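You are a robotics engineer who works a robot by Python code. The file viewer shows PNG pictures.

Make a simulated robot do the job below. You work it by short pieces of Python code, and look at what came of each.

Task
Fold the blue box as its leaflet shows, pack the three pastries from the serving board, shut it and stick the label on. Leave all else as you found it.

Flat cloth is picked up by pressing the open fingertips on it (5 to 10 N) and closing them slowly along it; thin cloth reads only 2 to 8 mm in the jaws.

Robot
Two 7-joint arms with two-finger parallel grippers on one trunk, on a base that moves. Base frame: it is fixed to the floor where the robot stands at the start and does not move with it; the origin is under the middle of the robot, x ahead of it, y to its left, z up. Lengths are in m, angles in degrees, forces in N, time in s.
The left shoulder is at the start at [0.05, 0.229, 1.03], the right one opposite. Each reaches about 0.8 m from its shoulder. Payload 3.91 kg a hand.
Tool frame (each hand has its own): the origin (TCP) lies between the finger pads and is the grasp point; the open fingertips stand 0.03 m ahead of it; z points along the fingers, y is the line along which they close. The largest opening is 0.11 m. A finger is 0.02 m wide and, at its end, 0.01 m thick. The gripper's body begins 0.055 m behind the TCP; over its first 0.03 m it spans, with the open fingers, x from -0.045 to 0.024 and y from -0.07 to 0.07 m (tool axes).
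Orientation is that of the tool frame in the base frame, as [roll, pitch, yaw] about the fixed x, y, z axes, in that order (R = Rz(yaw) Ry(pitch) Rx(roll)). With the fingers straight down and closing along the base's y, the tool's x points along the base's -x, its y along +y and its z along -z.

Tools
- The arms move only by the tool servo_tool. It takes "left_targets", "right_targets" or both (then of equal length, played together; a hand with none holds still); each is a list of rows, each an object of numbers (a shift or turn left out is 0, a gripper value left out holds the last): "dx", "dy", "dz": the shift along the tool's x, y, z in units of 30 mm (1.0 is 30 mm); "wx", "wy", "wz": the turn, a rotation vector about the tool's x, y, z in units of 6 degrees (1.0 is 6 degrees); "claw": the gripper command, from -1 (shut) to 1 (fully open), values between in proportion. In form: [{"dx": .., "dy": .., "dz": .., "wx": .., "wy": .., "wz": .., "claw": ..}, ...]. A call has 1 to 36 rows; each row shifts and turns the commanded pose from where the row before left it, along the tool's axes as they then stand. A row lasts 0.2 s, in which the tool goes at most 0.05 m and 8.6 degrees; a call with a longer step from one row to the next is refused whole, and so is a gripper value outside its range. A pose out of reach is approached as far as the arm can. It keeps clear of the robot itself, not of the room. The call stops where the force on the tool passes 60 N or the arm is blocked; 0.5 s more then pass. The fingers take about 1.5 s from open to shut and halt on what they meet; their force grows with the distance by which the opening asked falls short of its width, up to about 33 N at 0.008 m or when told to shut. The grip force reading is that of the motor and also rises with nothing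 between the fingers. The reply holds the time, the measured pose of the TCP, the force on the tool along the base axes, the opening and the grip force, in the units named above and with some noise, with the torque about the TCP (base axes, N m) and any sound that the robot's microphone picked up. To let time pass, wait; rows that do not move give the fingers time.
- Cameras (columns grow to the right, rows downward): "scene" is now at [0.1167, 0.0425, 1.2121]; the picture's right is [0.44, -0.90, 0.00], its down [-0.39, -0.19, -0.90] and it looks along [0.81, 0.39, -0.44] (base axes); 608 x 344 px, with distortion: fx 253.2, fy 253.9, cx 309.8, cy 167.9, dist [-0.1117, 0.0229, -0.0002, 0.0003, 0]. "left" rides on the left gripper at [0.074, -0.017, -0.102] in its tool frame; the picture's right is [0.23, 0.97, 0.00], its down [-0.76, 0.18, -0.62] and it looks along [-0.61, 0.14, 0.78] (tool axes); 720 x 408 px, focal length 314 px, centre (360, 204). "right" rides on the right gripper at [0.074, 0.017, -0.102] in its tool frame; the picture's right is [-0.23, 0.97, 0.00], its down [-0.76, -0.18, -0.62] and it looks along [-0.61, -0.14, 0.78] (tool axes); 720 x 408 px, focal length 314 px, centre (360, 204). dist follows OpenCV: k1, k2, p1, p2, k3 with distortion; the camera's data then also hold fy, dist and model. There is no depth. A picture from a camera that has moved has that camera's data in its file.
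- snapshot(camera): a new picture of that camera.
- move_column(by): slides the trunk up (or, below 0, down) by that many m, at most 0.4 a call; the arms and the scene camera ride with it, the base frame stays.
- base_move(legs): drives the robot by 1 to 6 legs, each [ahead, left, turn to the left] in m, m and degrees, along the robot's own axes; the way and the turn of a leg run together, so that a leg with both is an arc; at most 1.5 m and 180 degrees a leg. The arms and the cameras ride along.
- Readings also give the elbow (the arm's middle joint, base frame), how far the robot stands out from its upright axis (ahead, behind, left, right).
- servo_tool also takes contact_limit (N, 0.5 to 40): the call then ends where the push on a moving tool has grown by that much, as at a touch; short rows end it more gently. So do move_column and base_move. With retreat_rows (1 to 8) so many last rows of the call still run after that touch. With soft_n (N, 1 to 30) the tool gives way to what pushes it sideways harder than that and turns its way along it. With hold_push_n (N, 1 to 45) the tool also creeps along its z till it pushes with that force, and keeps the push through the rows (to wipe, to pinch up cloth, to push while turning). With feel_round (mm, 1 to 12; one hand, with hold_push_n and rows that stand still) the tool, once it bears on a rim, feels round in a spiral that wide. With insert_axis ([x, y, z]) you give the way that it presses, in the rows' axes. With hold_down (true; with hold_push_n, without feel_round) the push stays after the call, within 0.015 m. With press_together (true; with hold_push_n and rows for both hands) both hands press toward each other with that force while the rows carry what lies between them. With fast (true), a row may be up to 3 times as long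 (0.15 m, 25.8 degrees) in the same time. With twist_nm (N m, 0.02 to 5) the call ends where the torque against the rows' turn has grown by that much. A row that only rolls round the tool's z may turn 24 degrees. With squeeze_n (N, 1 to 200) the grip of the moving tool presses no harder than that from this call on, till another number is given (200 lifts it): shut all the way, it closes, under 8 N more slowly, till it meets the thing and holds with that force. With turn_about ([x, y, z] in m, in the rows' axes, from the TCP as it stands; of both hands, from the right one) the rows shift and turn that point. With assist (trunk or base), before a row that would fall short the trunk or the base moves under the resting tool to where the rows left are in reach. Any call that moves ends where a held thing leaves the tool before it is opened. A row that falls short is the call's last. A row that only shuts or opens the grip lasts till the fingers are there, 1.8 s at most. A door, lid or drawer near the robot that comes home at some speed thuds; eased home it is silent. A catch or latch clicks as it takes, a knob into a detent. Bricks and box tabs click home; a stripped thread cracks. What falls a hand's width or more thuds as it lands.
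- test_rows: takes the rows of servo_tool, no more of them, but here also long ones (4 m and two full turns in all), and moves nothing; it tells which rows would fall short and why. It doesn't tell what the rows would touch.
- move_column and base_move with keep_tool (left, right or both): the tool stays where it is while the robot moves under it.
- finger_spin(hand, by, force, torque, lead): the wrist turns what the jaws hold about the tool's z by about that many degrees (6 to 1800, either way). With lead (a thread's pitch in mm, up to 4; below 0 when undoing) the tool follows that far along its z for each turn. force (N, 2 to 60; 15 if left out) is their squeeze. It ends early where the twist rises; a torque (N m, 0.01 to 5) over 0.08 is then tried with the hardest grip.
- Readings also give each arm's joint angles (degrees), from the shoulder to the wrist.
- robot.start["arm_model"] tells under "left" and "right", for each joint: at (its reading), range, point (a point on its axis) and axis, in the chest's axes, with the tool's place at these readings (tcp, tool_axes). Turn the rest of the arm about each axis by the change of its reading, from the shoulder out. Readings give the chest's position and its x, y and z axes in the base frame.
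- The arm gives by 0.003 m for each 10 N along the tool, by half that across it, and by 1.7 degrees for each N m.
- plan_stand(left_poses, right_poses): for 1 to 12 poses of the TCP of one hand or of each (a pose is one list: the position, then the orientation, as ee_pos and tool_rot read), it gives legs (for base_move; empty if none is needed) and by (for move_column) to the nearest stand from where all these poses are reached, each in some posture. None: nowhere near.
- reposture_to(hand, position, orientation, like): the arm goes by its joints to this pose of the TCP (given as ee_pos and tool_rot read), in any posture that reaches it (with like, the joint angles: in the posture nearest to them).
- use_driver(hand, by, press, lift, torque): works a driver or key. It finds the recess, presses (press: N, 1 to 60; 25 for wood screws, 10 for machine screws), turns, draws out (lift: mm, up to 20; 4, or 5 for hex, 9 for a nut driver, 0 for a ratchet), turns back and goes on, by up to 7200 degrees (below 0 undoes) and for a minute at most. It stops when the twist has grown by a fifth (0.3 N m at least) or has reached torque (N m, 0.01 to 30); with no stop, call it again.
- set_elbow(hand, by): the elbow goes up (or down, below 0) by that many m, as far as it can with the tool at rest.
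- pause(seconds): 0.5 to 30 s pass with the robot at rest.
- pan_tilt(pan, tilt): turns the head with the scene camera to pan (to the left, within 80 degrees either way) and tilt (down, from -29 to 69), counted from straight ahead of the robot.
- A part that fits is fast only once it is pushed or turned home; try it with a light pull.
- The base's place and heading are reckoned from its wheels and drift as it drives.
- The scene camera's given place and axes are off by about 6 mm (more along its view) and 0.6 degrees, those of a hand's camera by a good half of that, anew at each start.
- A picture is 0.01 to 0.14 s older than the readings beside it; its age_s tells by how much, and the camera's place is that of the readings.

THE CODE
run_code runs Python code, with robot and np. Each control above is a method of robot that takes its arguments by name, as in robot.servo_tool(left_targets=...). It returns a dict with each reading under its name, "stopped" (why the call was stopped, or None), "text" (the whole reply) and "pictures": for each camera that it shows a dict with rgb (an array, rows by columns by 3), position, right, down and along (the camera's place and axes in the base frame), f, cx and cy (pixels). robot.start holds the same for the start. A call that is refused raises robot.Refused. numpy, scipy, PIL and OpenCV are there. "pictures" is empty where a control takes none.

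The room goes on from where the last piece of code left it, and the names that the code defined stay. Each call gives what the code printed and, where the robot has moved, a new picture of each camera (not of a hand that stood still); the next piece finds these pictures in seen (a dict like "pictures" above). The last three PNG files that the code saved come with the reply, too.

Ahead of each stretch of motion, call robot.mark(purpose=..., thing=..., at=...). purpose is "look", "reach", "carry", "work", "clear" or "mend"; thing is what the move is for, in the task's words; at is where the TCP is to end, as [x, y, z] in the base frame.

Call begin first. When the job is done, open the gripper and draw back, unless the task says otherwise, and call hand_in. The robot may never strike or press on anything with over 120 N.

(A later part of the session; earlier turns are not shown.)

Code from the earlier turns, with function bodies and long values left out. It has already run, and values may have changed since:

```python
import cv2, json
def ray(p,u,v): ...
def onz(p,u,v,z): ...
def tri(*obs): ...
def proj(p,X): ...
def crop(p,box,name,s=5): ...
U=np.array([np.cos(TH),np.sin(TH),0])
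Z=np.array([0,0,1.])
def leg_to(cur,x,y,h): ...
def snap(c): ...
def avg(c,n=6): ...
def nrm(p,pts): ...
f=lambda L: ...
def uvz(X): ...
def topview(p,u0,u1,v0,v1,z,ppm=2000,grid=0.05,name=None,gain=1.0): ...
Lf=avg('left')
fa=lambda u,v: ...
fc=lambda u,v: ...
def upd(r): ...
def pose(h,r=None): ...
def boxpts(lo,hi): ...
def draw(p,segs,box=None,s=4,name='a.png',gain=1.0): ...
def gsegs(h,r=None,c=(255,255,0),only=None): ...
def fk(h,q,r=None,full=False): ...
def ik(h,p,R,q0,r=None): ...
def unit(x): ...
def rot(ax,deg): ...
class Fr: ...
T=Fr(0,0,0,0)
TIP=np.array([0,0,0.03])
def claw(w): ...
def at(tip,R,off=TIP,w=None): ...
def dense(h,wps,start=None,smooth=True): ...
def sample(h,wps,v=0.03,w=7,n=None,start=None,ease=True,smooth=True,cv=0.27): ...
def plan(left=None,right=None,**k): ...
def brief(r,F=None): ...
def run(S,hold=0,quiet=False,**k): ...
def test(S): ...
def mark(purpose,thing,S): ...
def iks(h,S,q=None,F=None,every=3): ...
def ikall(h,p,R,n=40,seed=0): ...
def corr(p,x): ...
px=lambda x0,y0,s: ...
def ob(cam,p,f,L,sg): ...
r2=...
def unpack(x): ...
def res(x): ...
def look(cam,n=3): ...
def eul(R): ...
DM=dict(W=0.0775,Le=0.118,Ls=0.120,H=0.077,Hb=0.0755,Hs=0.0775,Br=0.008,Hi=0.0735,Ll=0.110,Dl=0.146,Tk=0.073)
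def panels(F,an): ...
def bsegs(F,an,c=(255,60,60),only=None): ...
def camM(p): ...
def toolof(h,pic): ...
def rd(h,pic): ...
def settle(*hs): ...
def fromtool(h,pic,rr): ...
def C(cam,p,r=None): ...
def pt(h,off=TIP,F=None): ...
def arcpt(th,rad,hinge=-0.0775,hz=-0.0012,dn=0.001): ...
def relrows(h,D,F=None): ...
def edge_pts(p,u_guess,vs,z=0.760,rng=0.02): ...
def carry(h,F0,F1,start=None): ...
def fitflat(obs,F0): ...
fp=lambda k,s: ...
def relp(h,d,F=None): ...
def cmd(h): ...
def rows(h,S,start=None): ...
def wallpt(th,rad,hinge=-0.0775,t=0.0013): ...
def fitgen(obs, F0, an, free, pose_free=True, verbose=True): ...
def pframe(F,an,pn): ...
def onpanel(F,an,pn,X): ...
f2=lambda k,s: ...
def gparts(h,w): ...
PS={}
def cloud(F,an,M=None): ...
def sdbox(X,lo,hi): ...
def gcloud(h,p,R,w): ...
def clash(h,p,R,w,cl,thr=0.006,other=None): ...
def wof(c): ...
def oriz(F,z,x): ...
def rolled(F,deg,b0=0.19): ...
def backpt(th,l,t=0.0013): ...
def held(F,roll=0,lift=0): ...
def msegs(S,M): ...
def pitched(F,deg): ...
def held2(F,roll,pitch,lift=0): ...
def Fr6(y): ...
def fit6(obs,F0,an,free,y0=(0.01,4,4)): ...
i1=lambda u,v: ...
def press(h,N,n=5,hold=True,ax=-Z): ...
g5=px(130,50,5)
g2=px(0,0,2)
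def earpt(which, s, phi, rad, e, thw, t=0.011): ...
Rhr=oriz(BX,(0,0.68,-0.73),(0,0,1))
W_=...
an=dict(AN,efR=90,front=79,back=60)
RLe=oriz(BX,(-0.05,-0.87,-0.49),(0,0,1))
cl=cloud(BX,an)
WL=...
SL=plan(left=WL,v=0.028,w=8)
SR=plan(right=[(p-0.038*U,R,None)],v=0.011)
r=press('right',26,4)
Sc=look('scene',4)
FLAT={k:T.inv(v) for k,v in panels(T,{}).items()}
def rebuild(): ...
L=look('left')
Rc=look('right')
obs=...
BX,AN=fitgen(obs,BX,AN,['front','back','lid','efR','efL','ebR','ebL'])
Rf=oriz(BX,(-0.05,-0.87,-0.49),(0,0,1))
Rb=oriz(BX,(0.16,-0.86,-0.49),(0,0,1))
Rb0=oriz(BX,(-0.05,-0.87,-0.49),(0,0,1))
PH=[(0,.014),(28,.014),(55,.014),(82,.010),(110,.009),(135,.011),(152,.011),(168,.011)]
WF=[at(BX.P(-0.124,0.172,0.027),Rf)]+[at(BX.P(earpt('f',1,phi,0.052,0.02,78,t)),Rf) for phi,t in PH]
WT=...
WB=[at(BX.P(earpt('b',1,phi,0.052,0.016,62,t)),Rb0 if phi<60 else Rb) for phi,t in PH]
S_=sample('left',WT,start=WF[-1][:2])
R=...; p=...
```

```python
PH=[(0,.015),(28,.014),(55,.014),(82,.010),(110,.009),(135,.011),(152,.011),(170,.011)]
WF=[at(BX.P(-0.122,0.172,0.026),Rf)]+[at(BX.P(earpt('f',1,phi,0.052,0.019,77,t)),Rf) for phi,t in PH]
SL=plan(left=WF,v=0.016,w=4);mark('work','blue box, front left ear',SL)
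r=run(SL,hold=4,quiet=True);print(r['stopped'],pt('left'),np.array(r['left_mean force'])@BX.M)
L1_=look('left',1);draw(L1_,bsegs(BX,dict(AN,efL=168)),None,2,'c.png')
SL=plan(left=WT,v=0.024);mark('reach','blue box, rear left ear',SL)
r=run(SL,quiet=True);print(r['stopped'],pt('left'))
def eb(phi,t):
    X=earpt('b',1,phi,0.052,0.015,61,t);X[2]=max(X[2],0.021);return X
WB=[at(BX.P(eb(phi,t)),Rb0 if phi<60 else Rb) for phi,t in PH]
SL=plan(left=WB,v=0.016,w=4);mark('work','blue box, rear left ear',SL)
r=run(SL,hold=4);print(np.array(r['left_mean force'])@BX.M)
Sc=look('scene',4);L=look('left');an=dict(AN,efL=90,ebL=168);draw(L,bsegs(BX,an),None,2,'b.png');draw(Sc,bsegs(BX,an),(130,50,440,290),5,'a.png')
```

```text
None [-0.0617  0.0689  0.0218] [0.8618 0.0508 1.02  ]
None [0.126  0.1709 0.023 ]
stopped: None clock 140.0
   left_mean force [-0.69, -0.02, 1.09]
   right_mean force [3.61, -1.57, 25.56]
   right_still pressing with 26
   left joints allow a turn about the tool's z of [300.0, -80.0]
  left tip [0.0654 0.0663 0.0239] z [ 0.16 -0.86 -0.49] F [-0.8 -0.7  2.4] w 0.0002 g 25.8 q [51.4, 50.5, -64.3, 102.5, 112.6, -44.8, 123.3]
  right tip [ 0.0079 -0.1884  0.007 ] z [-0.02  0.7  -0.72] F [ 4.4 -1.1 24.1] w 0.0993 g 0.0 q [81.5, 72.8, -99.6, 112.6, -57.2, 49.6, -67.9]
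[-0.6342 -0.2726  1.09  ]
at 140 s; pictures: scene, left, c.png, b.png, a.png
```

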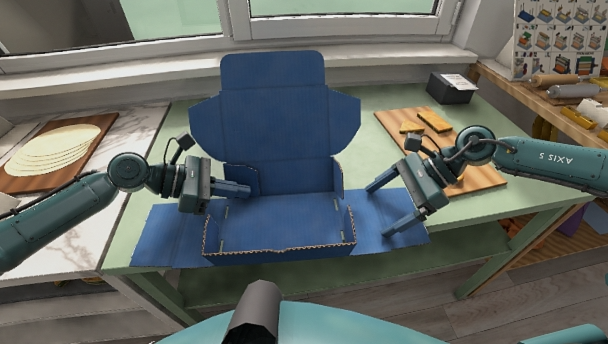

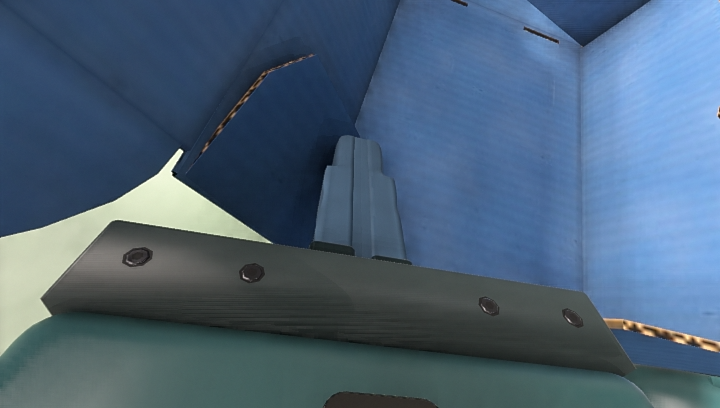

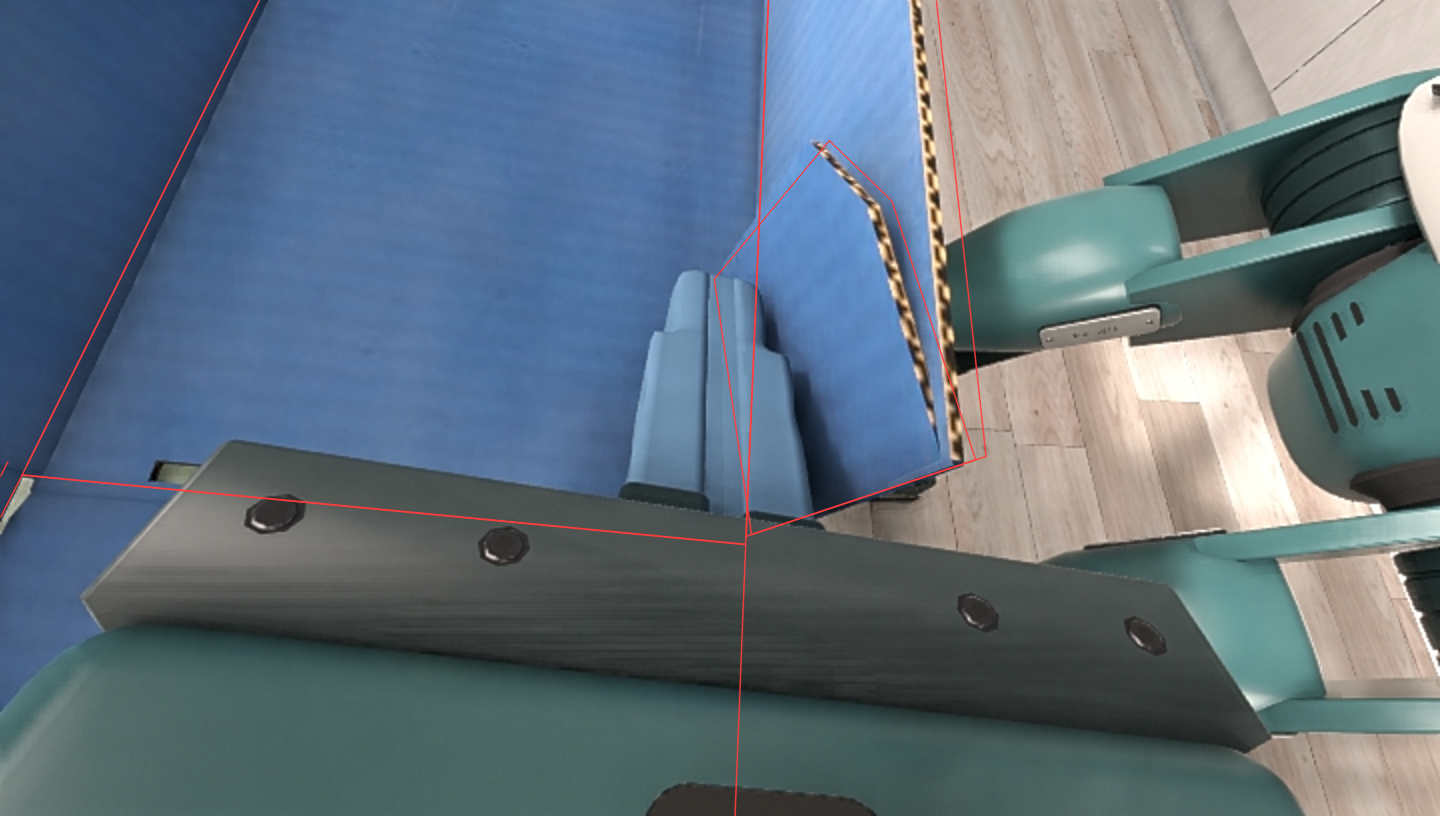

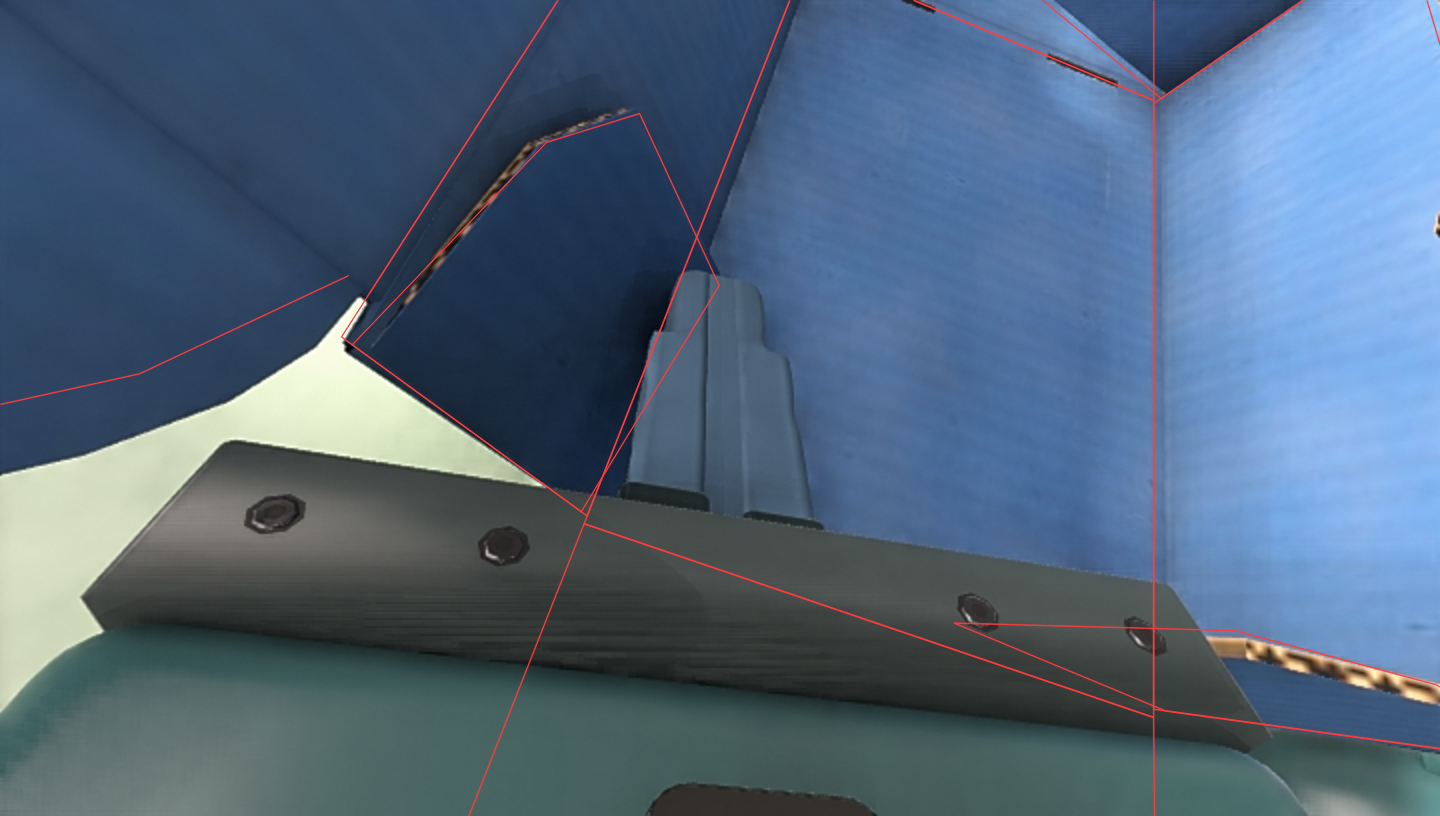

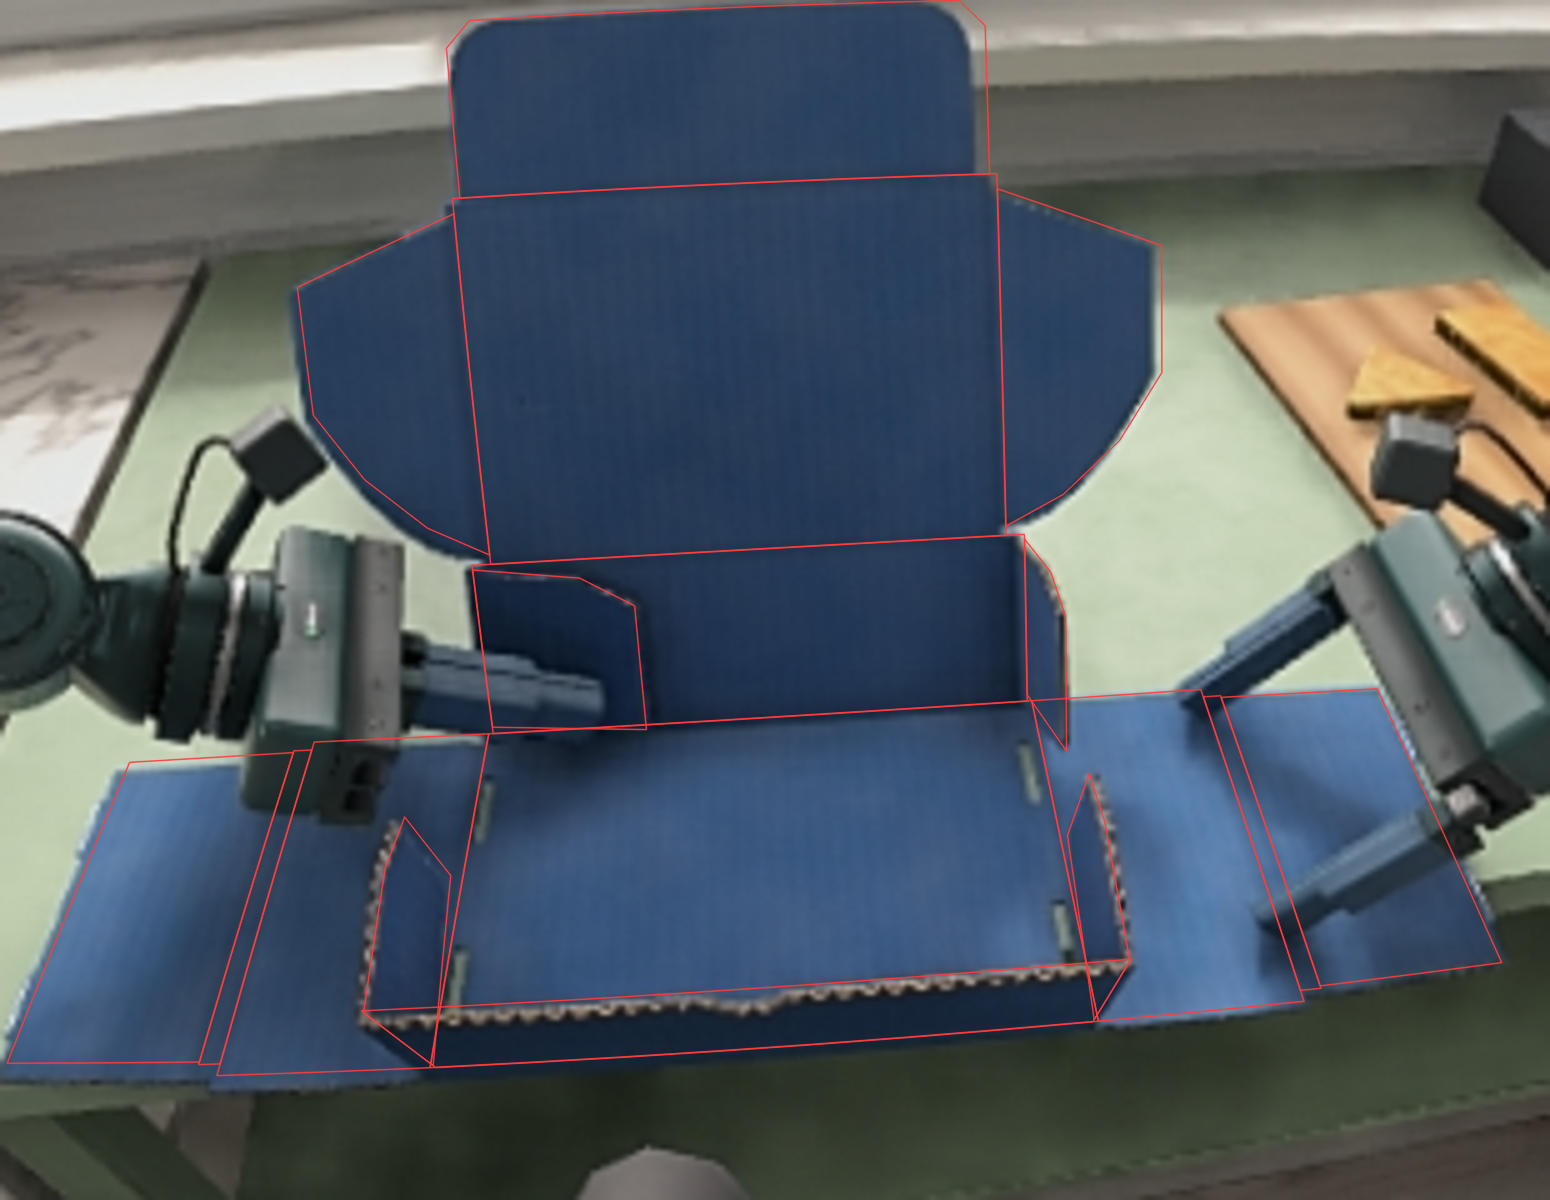

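```python
obs=[(Sc,None,f2('if',-1),g5(1503,957)),(Sc,None,f2('ib',-1),g5(1380,690)),(Sc,None,f2('s4',-1),g5(1023,742)),(Sc,None,f2('s3',-1),g5(1034,803)),(Sc,None,f2('s1',1),g5(461,951)),(Sc,None,f2('s4',1),g5(489,779)),(Sc,None,f2('s3',1),g5(481,843)),(Sc,None,f2('ib',1),g5(118,773)),(Sc,None,f2('wf',1),g5(212,1088)),
(L,None,f2('s1',-1),g2(1048,57)),(L,None,f2('s2',-1),g2(1117,83)),(L,None,f2('s3',-1),g2(936,11)),
(Sc,'dL',f2('d2',1),g5(291,291)),(Sc,'dR',f2('d2',-1),g5(1156,246)),(Sc,'lid',(0.303,0.11),g5(446,204)),(Sc,'lid',(0.303,-0.11),g5(993,175)),(Sc,'back',(0.153,-0.118),g5(1022,533)),(L,'back',(0.153,0.118),g2(349,345)),
(Sc,'front',(-0.1545,-0.118),g5(1127,965)),(Sc,'front',(-0.1545,0.118),g5(362,1018)),(Sc,'efL',(-0.137,0.189),g5(396,821))]
BX,AN=fitgen(obs,BX,dict(AN,efL=90),['front','back','lid','efL']);AN['ebL']=90
def Rpress(tilt=18,pitch=0): return BX.M@rot([0,1,0],-pitch)@rot([1,0,0],-tilt)@rot(Z,90)@np.diag([-1.,1,-1])
for tl in (12,18,24):
    p,R,_=at(BX.P(0.036,0.118,0.10),Rpress(tl));q,e,a=ik('left',p,R,[75,40,-75,110,85,-80,160]);print(tl,q.round(0),e,a,(R[:,0]@BX.M).round(2),(R[:,1]@BX.M).round(2))
    p,R,_=at(BX.P(0.0,0.10,0.068),Rpress(tl));q,e,a=ik('left',p,R,q);print(tl,q.round(0),e,a)
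```

```text
[ 0.6354  0.6316 -3.8337] {'front': 77.4, 'back': 56.5, 'lid': 4.2, 'efL': 87.1} rms 1.05
12 [ 83.  40. -72. 107.  94. -93. 154.] 6.023067402783391e-05 2.7995745276769435e-05 [-0.   -0.98  0.21] [-1.  0. -0.]
12 [ 80.  41. -75. 115.  91. -90. 161.] 5.3454148008260616e-05 2.1519488716198016e-05
18 [ 81.  44. -70. 108.  96. -89. 151.] 6.0740791287388665e-05 2.7980802131117113e-05 [-0.   -0.95  0.31] [-1.  0. -0.]
18 [ 77.  45. -72. 116.  92. -85. 158.] 5.508084918788463e-05 2.2997446534341323e-05
24 [ 77.  47. -68. 108.  99. -85. 148.] 6.904357244673358e-05 3.3969931265083006e-05 [-0.   -0.91  0.41] [-1.  0. -0.]
24 [ 74.  48. -70. 117.  94. -80. 154.] 5.679656218086358e-05 2.4453349634812992e-05
at 140 s; pictures: none, as the robot has not moved
```

```python
FAR=np.array([0,-0.036,0.03]);NEAR=np.array([0,0.036,0.03])
W_=[at(BX.P(0.036,0.098,0.032),Rb),at(BX.P(0.012,0.135,0.042),oriz(BX,(0.08,-0.8,-0.6),(0,0,1))),at(BX.P(0.012,0.152,0.075),oriz(BX,(0.0,-0.6,-0.8),(0,-1,0.5)),w=0.0),at(BX.P(0.03,0.135,0.112),Rpress(20,-3),w=0.045),at(BX.P(0.071,0.118,0.100),Rpress(14,-5),FAR,w=0.062)]
SL=plan(left=W_,v=0.02,w=6);cl=cloud(BX,AN)
for i,(p,R,c) in enumerate(SL['left']):
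    o=clash('left',p,R,wof(c),cl,0.005)
    if o: print(i,o)
p,R,_=W_[-1];print(BX.inv(p+R@FAR),BX.inv(p+R@NEAR))
mark('reach','blue box, left ears',SL)
r=run(SL,hold=2)
Sc=look('scene',4);L=look('left');draw(L,bsegs(BX,AN),None,2,'b.png');draw(Sc,bsegs(BX,AN),(130,50,440,290),5,'a.png')
```

```text
0 {'fin/ebL': -8, 'carr/ebL': 4}
1 {'fin/ebL': -8}
2 {'tip/ebL': -2, 'fin/ebL': -7}
3 {'tip/ebL': -6}
4 {'tip/ebL': 3}
[0.071 0.118 0.1  ] [-0.0007  0.118   0.1063]
stopped: None clock 143.6
   left_mean force [0.14, -0.01, -0.18]
   right_mean force [3.21, -1.7, 25.88]
   right_still pressing with 26
   left joints allow a turn about the tool's z of [320.0, -20.0]
  left tip [0.0349 0.1181 0.1011] z [-0.09 -0.24 -0.97] F [0.2 0.2 0. ] w 0.0623 g 0.1 q [82.6, 39.6, -71.7, 102.6, 98.8, -95.0, 152.3]
  right tip [ 0.0092 -0.1874  0.007 ] z [-0.01  0.7  -0.72] F [ 4.1 -1.1 25.8] w 0.0993 g 0.0 q [81.5, 72.8, -99.6, 112.7, -57.3, 49.6, -67.9]
at 144 s; pictures: scene, left, b.png, a.png
```

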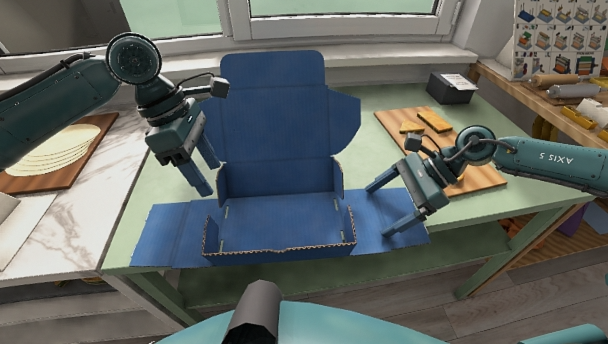

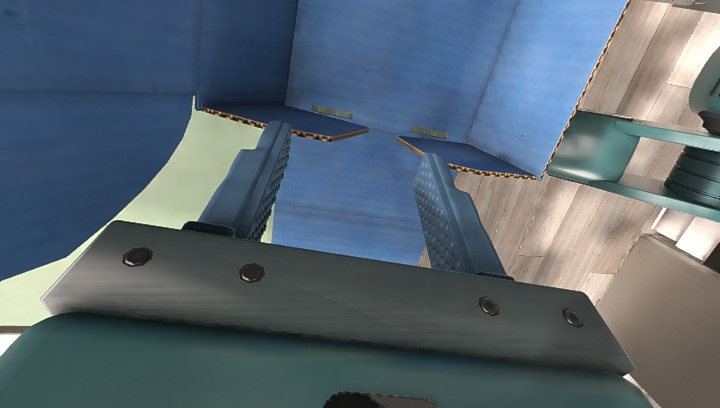

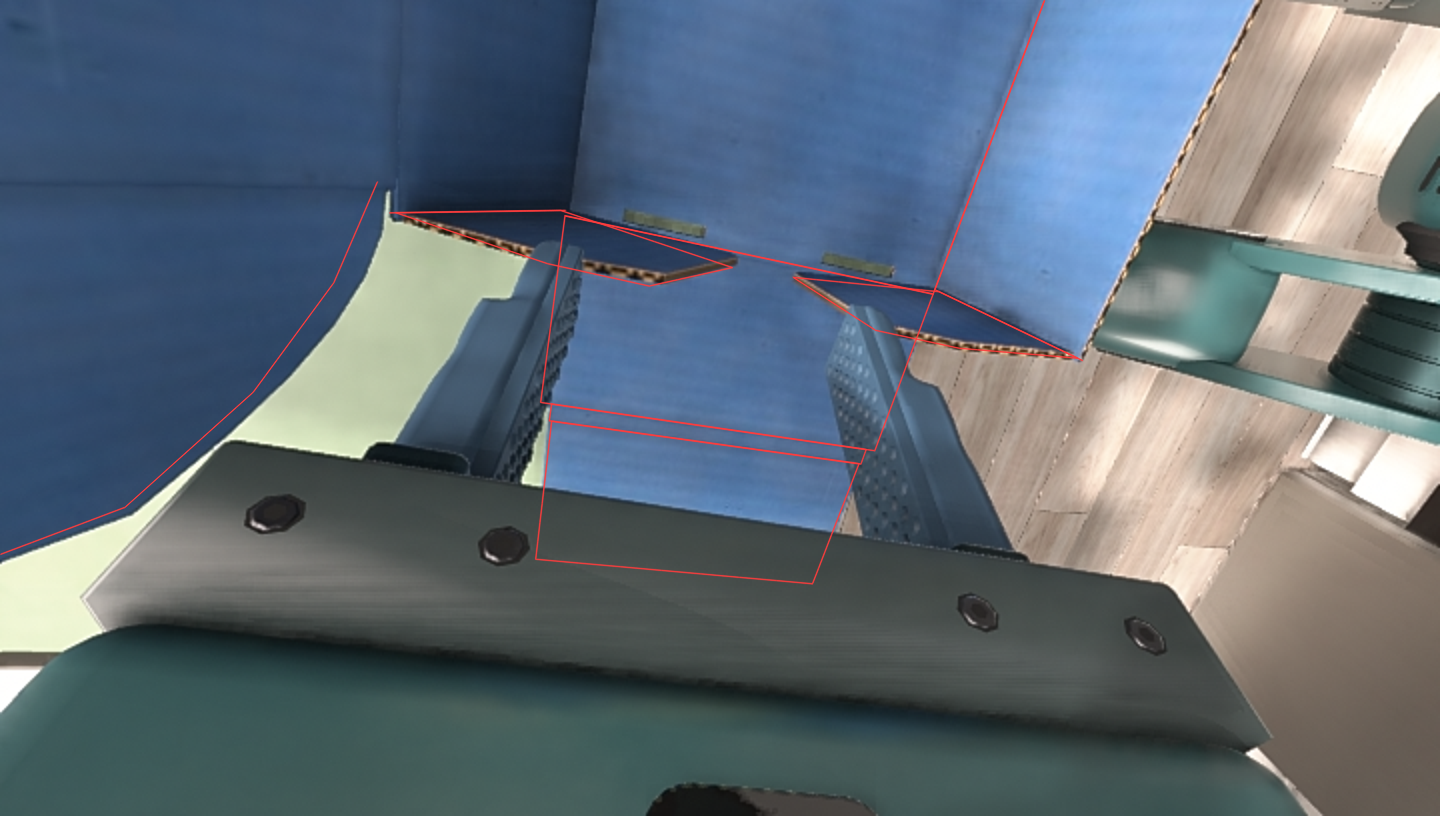

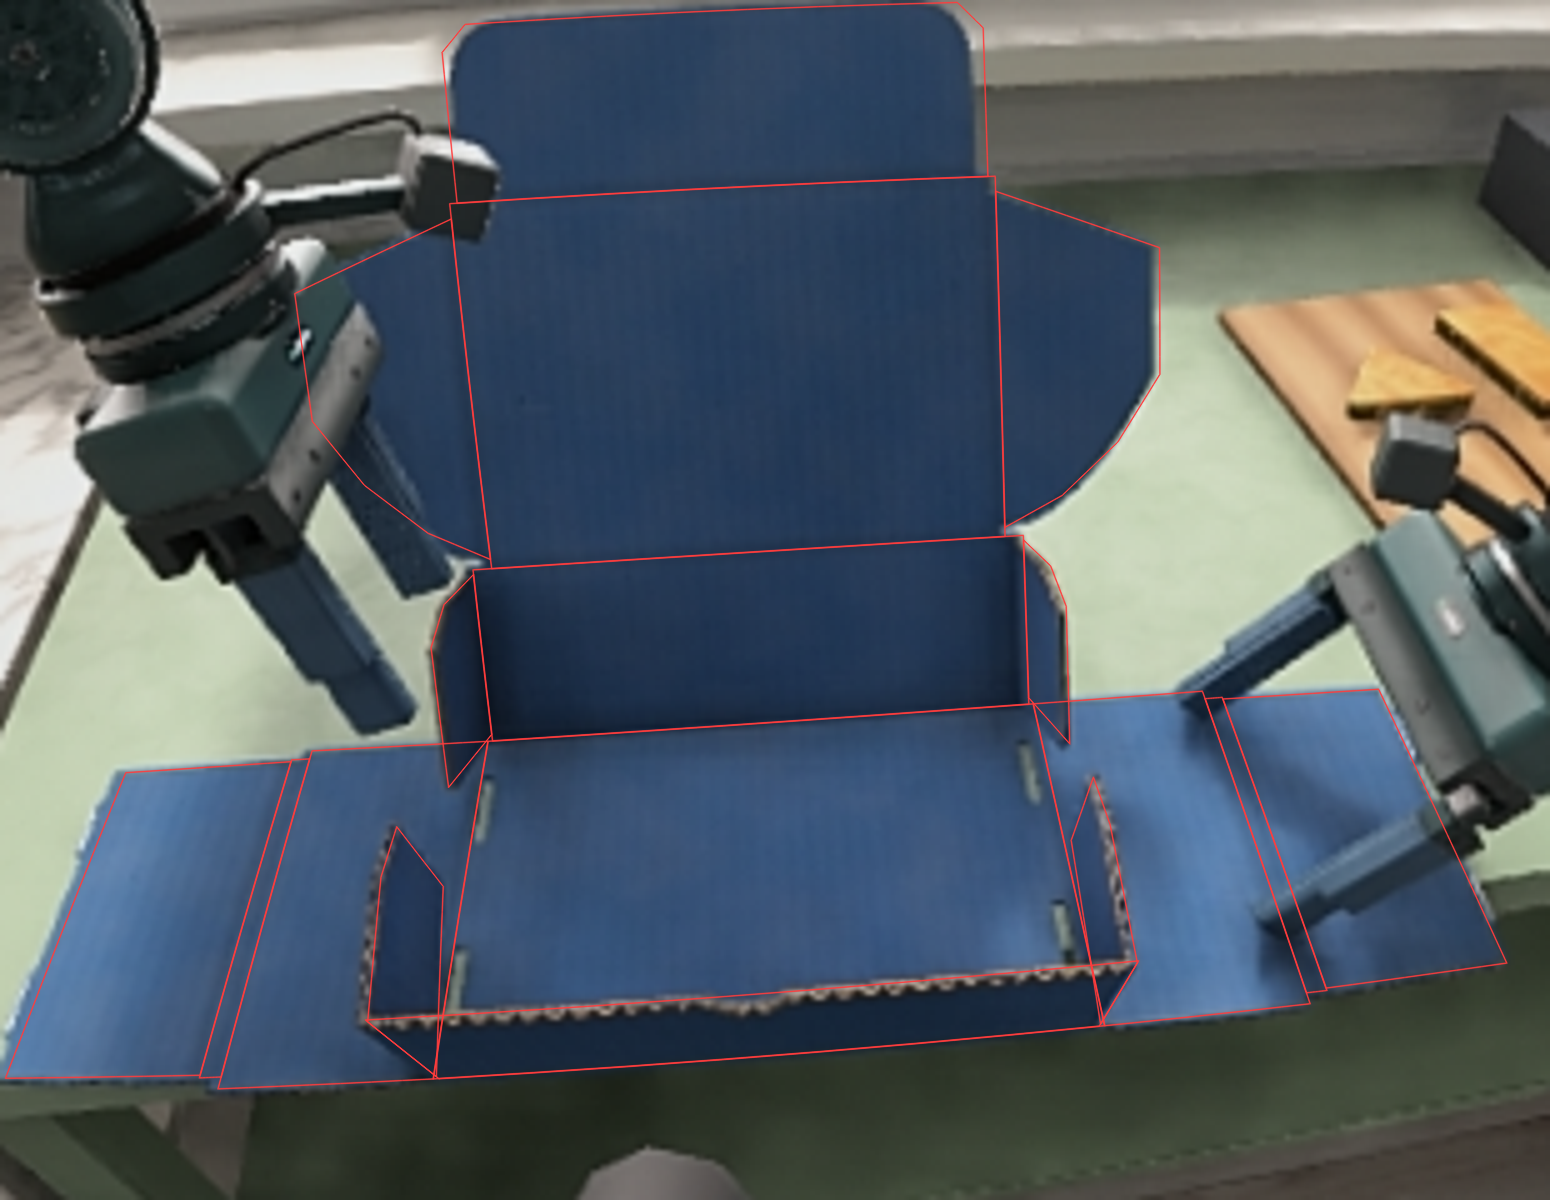

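```python
SL=plan(left=[at(BX.P(0.0735,0.118,0.079),Rpress(14,-5),FAR)],v=0.004,ease=False);mark('reach','blue box, left ears',SL)
r=run(SL,contact_limit=2.0,quiet=True);f0=pt('left',FAR);print(r['stopped'],f0)
def P2b(th):
    x_=np.radians(th);return np.array([0.0775-0.048*np.sin(x_)+0.069*np.cos(x_),0,-0.0013+0.048*np.cos(x_)+0.069*np.sin(x_)])
off=f0-P2b(57);off[1]=0.118;print(off)
W_=[at(BX.P(P2b(th)+off+[0,0,-0.001]),Rpress(14,pc),FAR) for th,pc in [(58,-5),(66,-5),(75,-4.5),(84,-3)]]
SL=plan(left=W_,v=0.005,w=2);mark('work','blue box, back wall',SL)
_,R=pose('left');r=run(SL,hold=2,hold_push_n=5,insert_axis=[float(v) for v in R.T@-Z]);print(pt('left',FAR),pt('left',NEAR))
Sc=look('scene',4);L=look('left');an=dict(AN,back=85);draw(L,bsegs(BX,an),None,2,'b.png');draw(Sc,bsegs(BX,an),(130,50,440,290),5,'a.png')
```

```text
stopped in row 5 (left hand): the force on the tool changed by as much as was asked; the commanded pose now lies on the row's line, as far along as the tool got [0.0733 0.1202 0.0852]
[-0.0015  0.118   0.0025]
stopped: None clock 147.8
   left_mean force [1.15, -0.68, 3.42]
   right_mean force [3.18, -1.94, 25.71]
   right_still pressing with 26
   left joints allow a turn about the tool's z of [320.0, -10.0]
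  left tip [0.0005 0.1185 0.0775] z [-0.05 -0.25 -0.97] F [0.8 0.8 5.3] w 0.062 g 0.0 q [78.7, 44.1, -71.8, 113.5, 95.2, -90.9, 156.4]
  right tip [ 0.0092 -0.1874  0.007 ] z [-0.01  0.7  -0.72] F [ 4.  -0.3 25.5] w 0.0993 g 0.0 q [81.5, 72.8, -99.6, 112.7, -57.3, 49.5, -67.9]
[0.0364 0.1184 0.0756] [-0.0355  0.1186  0.0793]
at 148 s; pictures: scene, left, b.png, a.png
```

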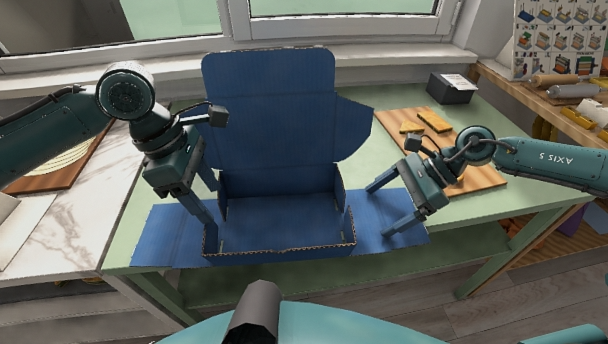

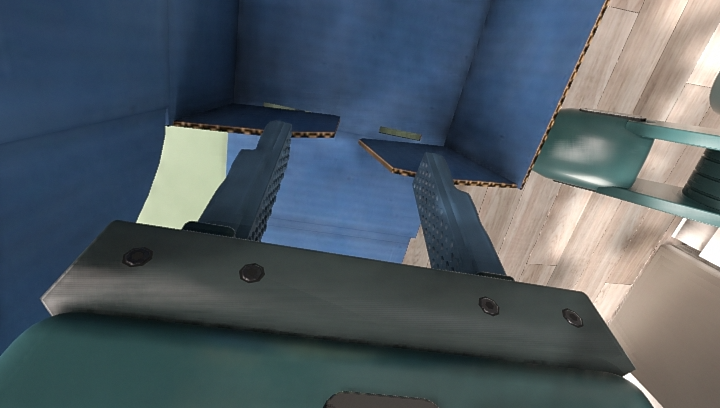

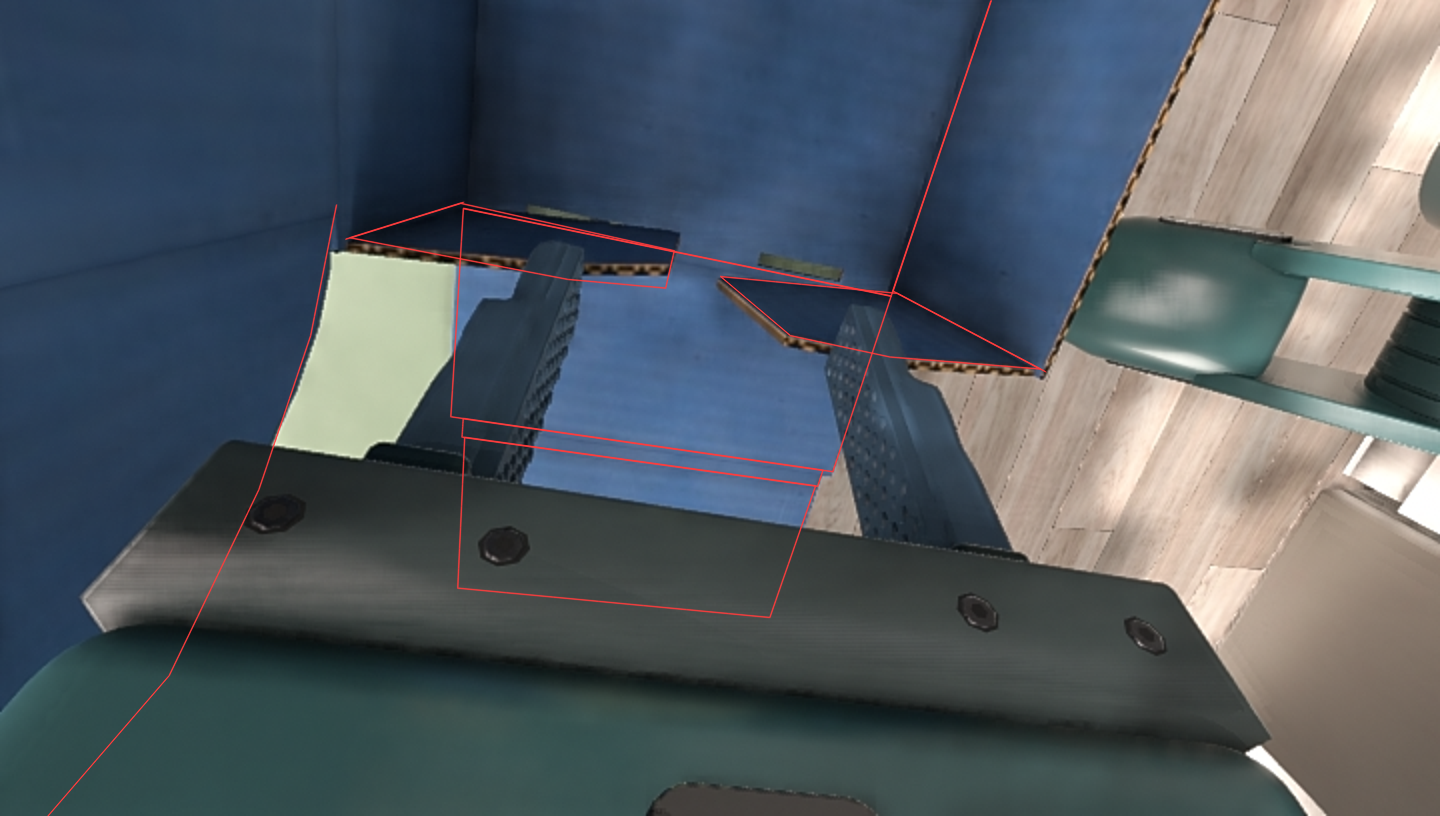

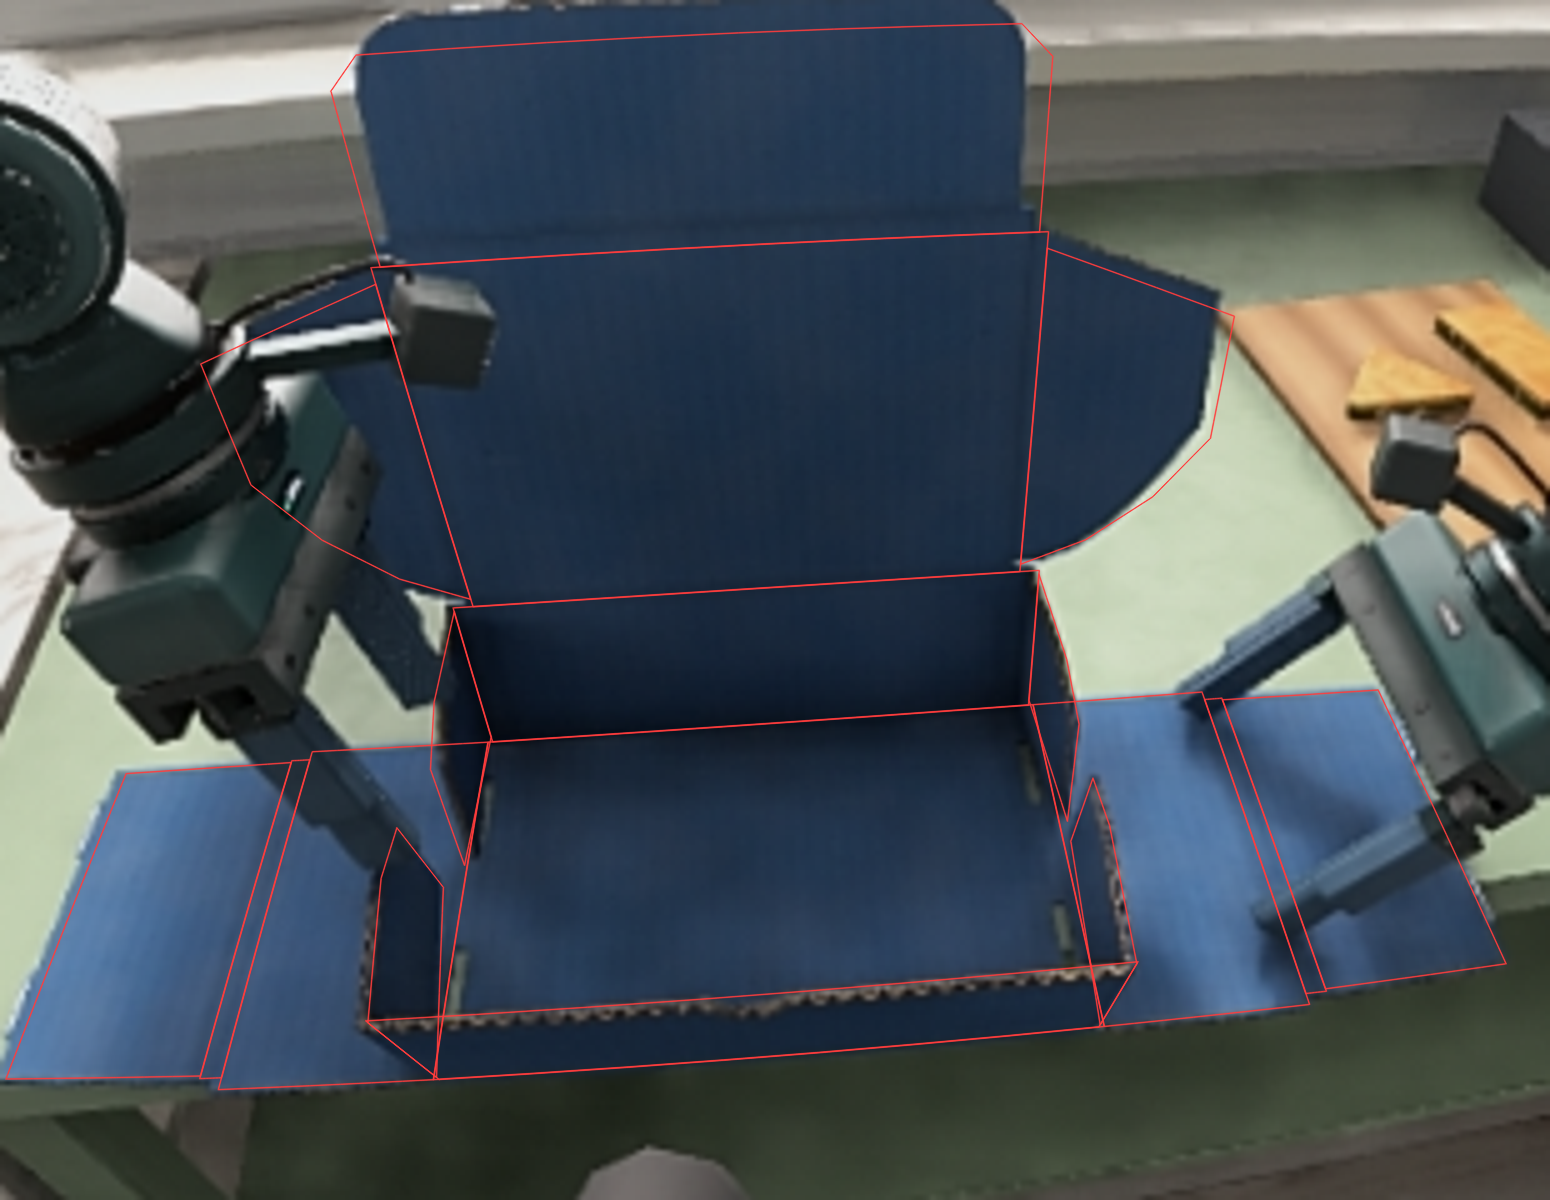

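```python
def two(far,near,b,tilt=14):
    d=np.array(far)-np.array(near);w=np.hypot(*d)-0.010;pc=np.degrees(np.arctan2(d[1],d[0]));R=Rpress(tilt,pc);m=(np.array(far)+near)/2
    return (BX.P(m[0],b,m[1])-R@TIP,R,claw(w))
S_=[two((0.0364,0.0744),(-0.0415,0.0825),0.1185),two((0.0364,0.0744),(-0.0475,0.083),0.1185)]
c=S_[-1][2];t=two((0.0364,0.0744),(-0.0475,0.080),0.1185);S_.append((t[0],t[1],c))
S_+=[two((0.0345,0.0728),(-0.0415,0.0772),0.116),two((0.0325,0.071),(-0.0355,0.0738),0.113),two((0.030,0.0685),(-0.030,0.0703),0.110)]
SL={'left':S_};mark('work','blue box, front and back walls',SL)
r=run(SL,hold=3);w_=r['left_width']/2+0.005;print(pt('left',(0,-w_,0.03)),pt('left',(0,w_,0.03)))
Sc=look('scene',4);L=look('left');an=dict(AN,back=90,front=90,lid=0,efL=98,ebL=105);draw(L,bsegs(BX,an),None,2,'b.png');draw(Sc,bsegs(BX,an),(130,50,440,290),5,'a.png')
```

```text
stopped: None clock 149.7
   left_mean force [1.61, 0.43, 10.0]
   right_mean force [3.84, -1.19, 25.33]
   right_still pressing with 26
   left joints allow a turn about the tool's z of [330.0, -10.0]
  left tip [0.0006 0.109  0.0729] z [-0.03 -0.24 -0.97] F [ 1.1  0.5 10.7] w 0.0494 g 0.0 q [78.3, 43.0, -72.3, 114.4, 93.1, -90.0, 158.1]
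  right tip [ 0.0091 -0.1874  0.007 ] z [-0.01  0.7  -0.72] F [ 3.7  0.4 24.9] w 0.0993 g 0.1 q [81.4, 72.8, -99.6, 112.6, -57.2, 49.6, -67.9]
[0.0303 0.109  0.072 ] [-0.029   0.109   0.0738]
at 150 s; pictures: scene, left, b.png, a.png
```

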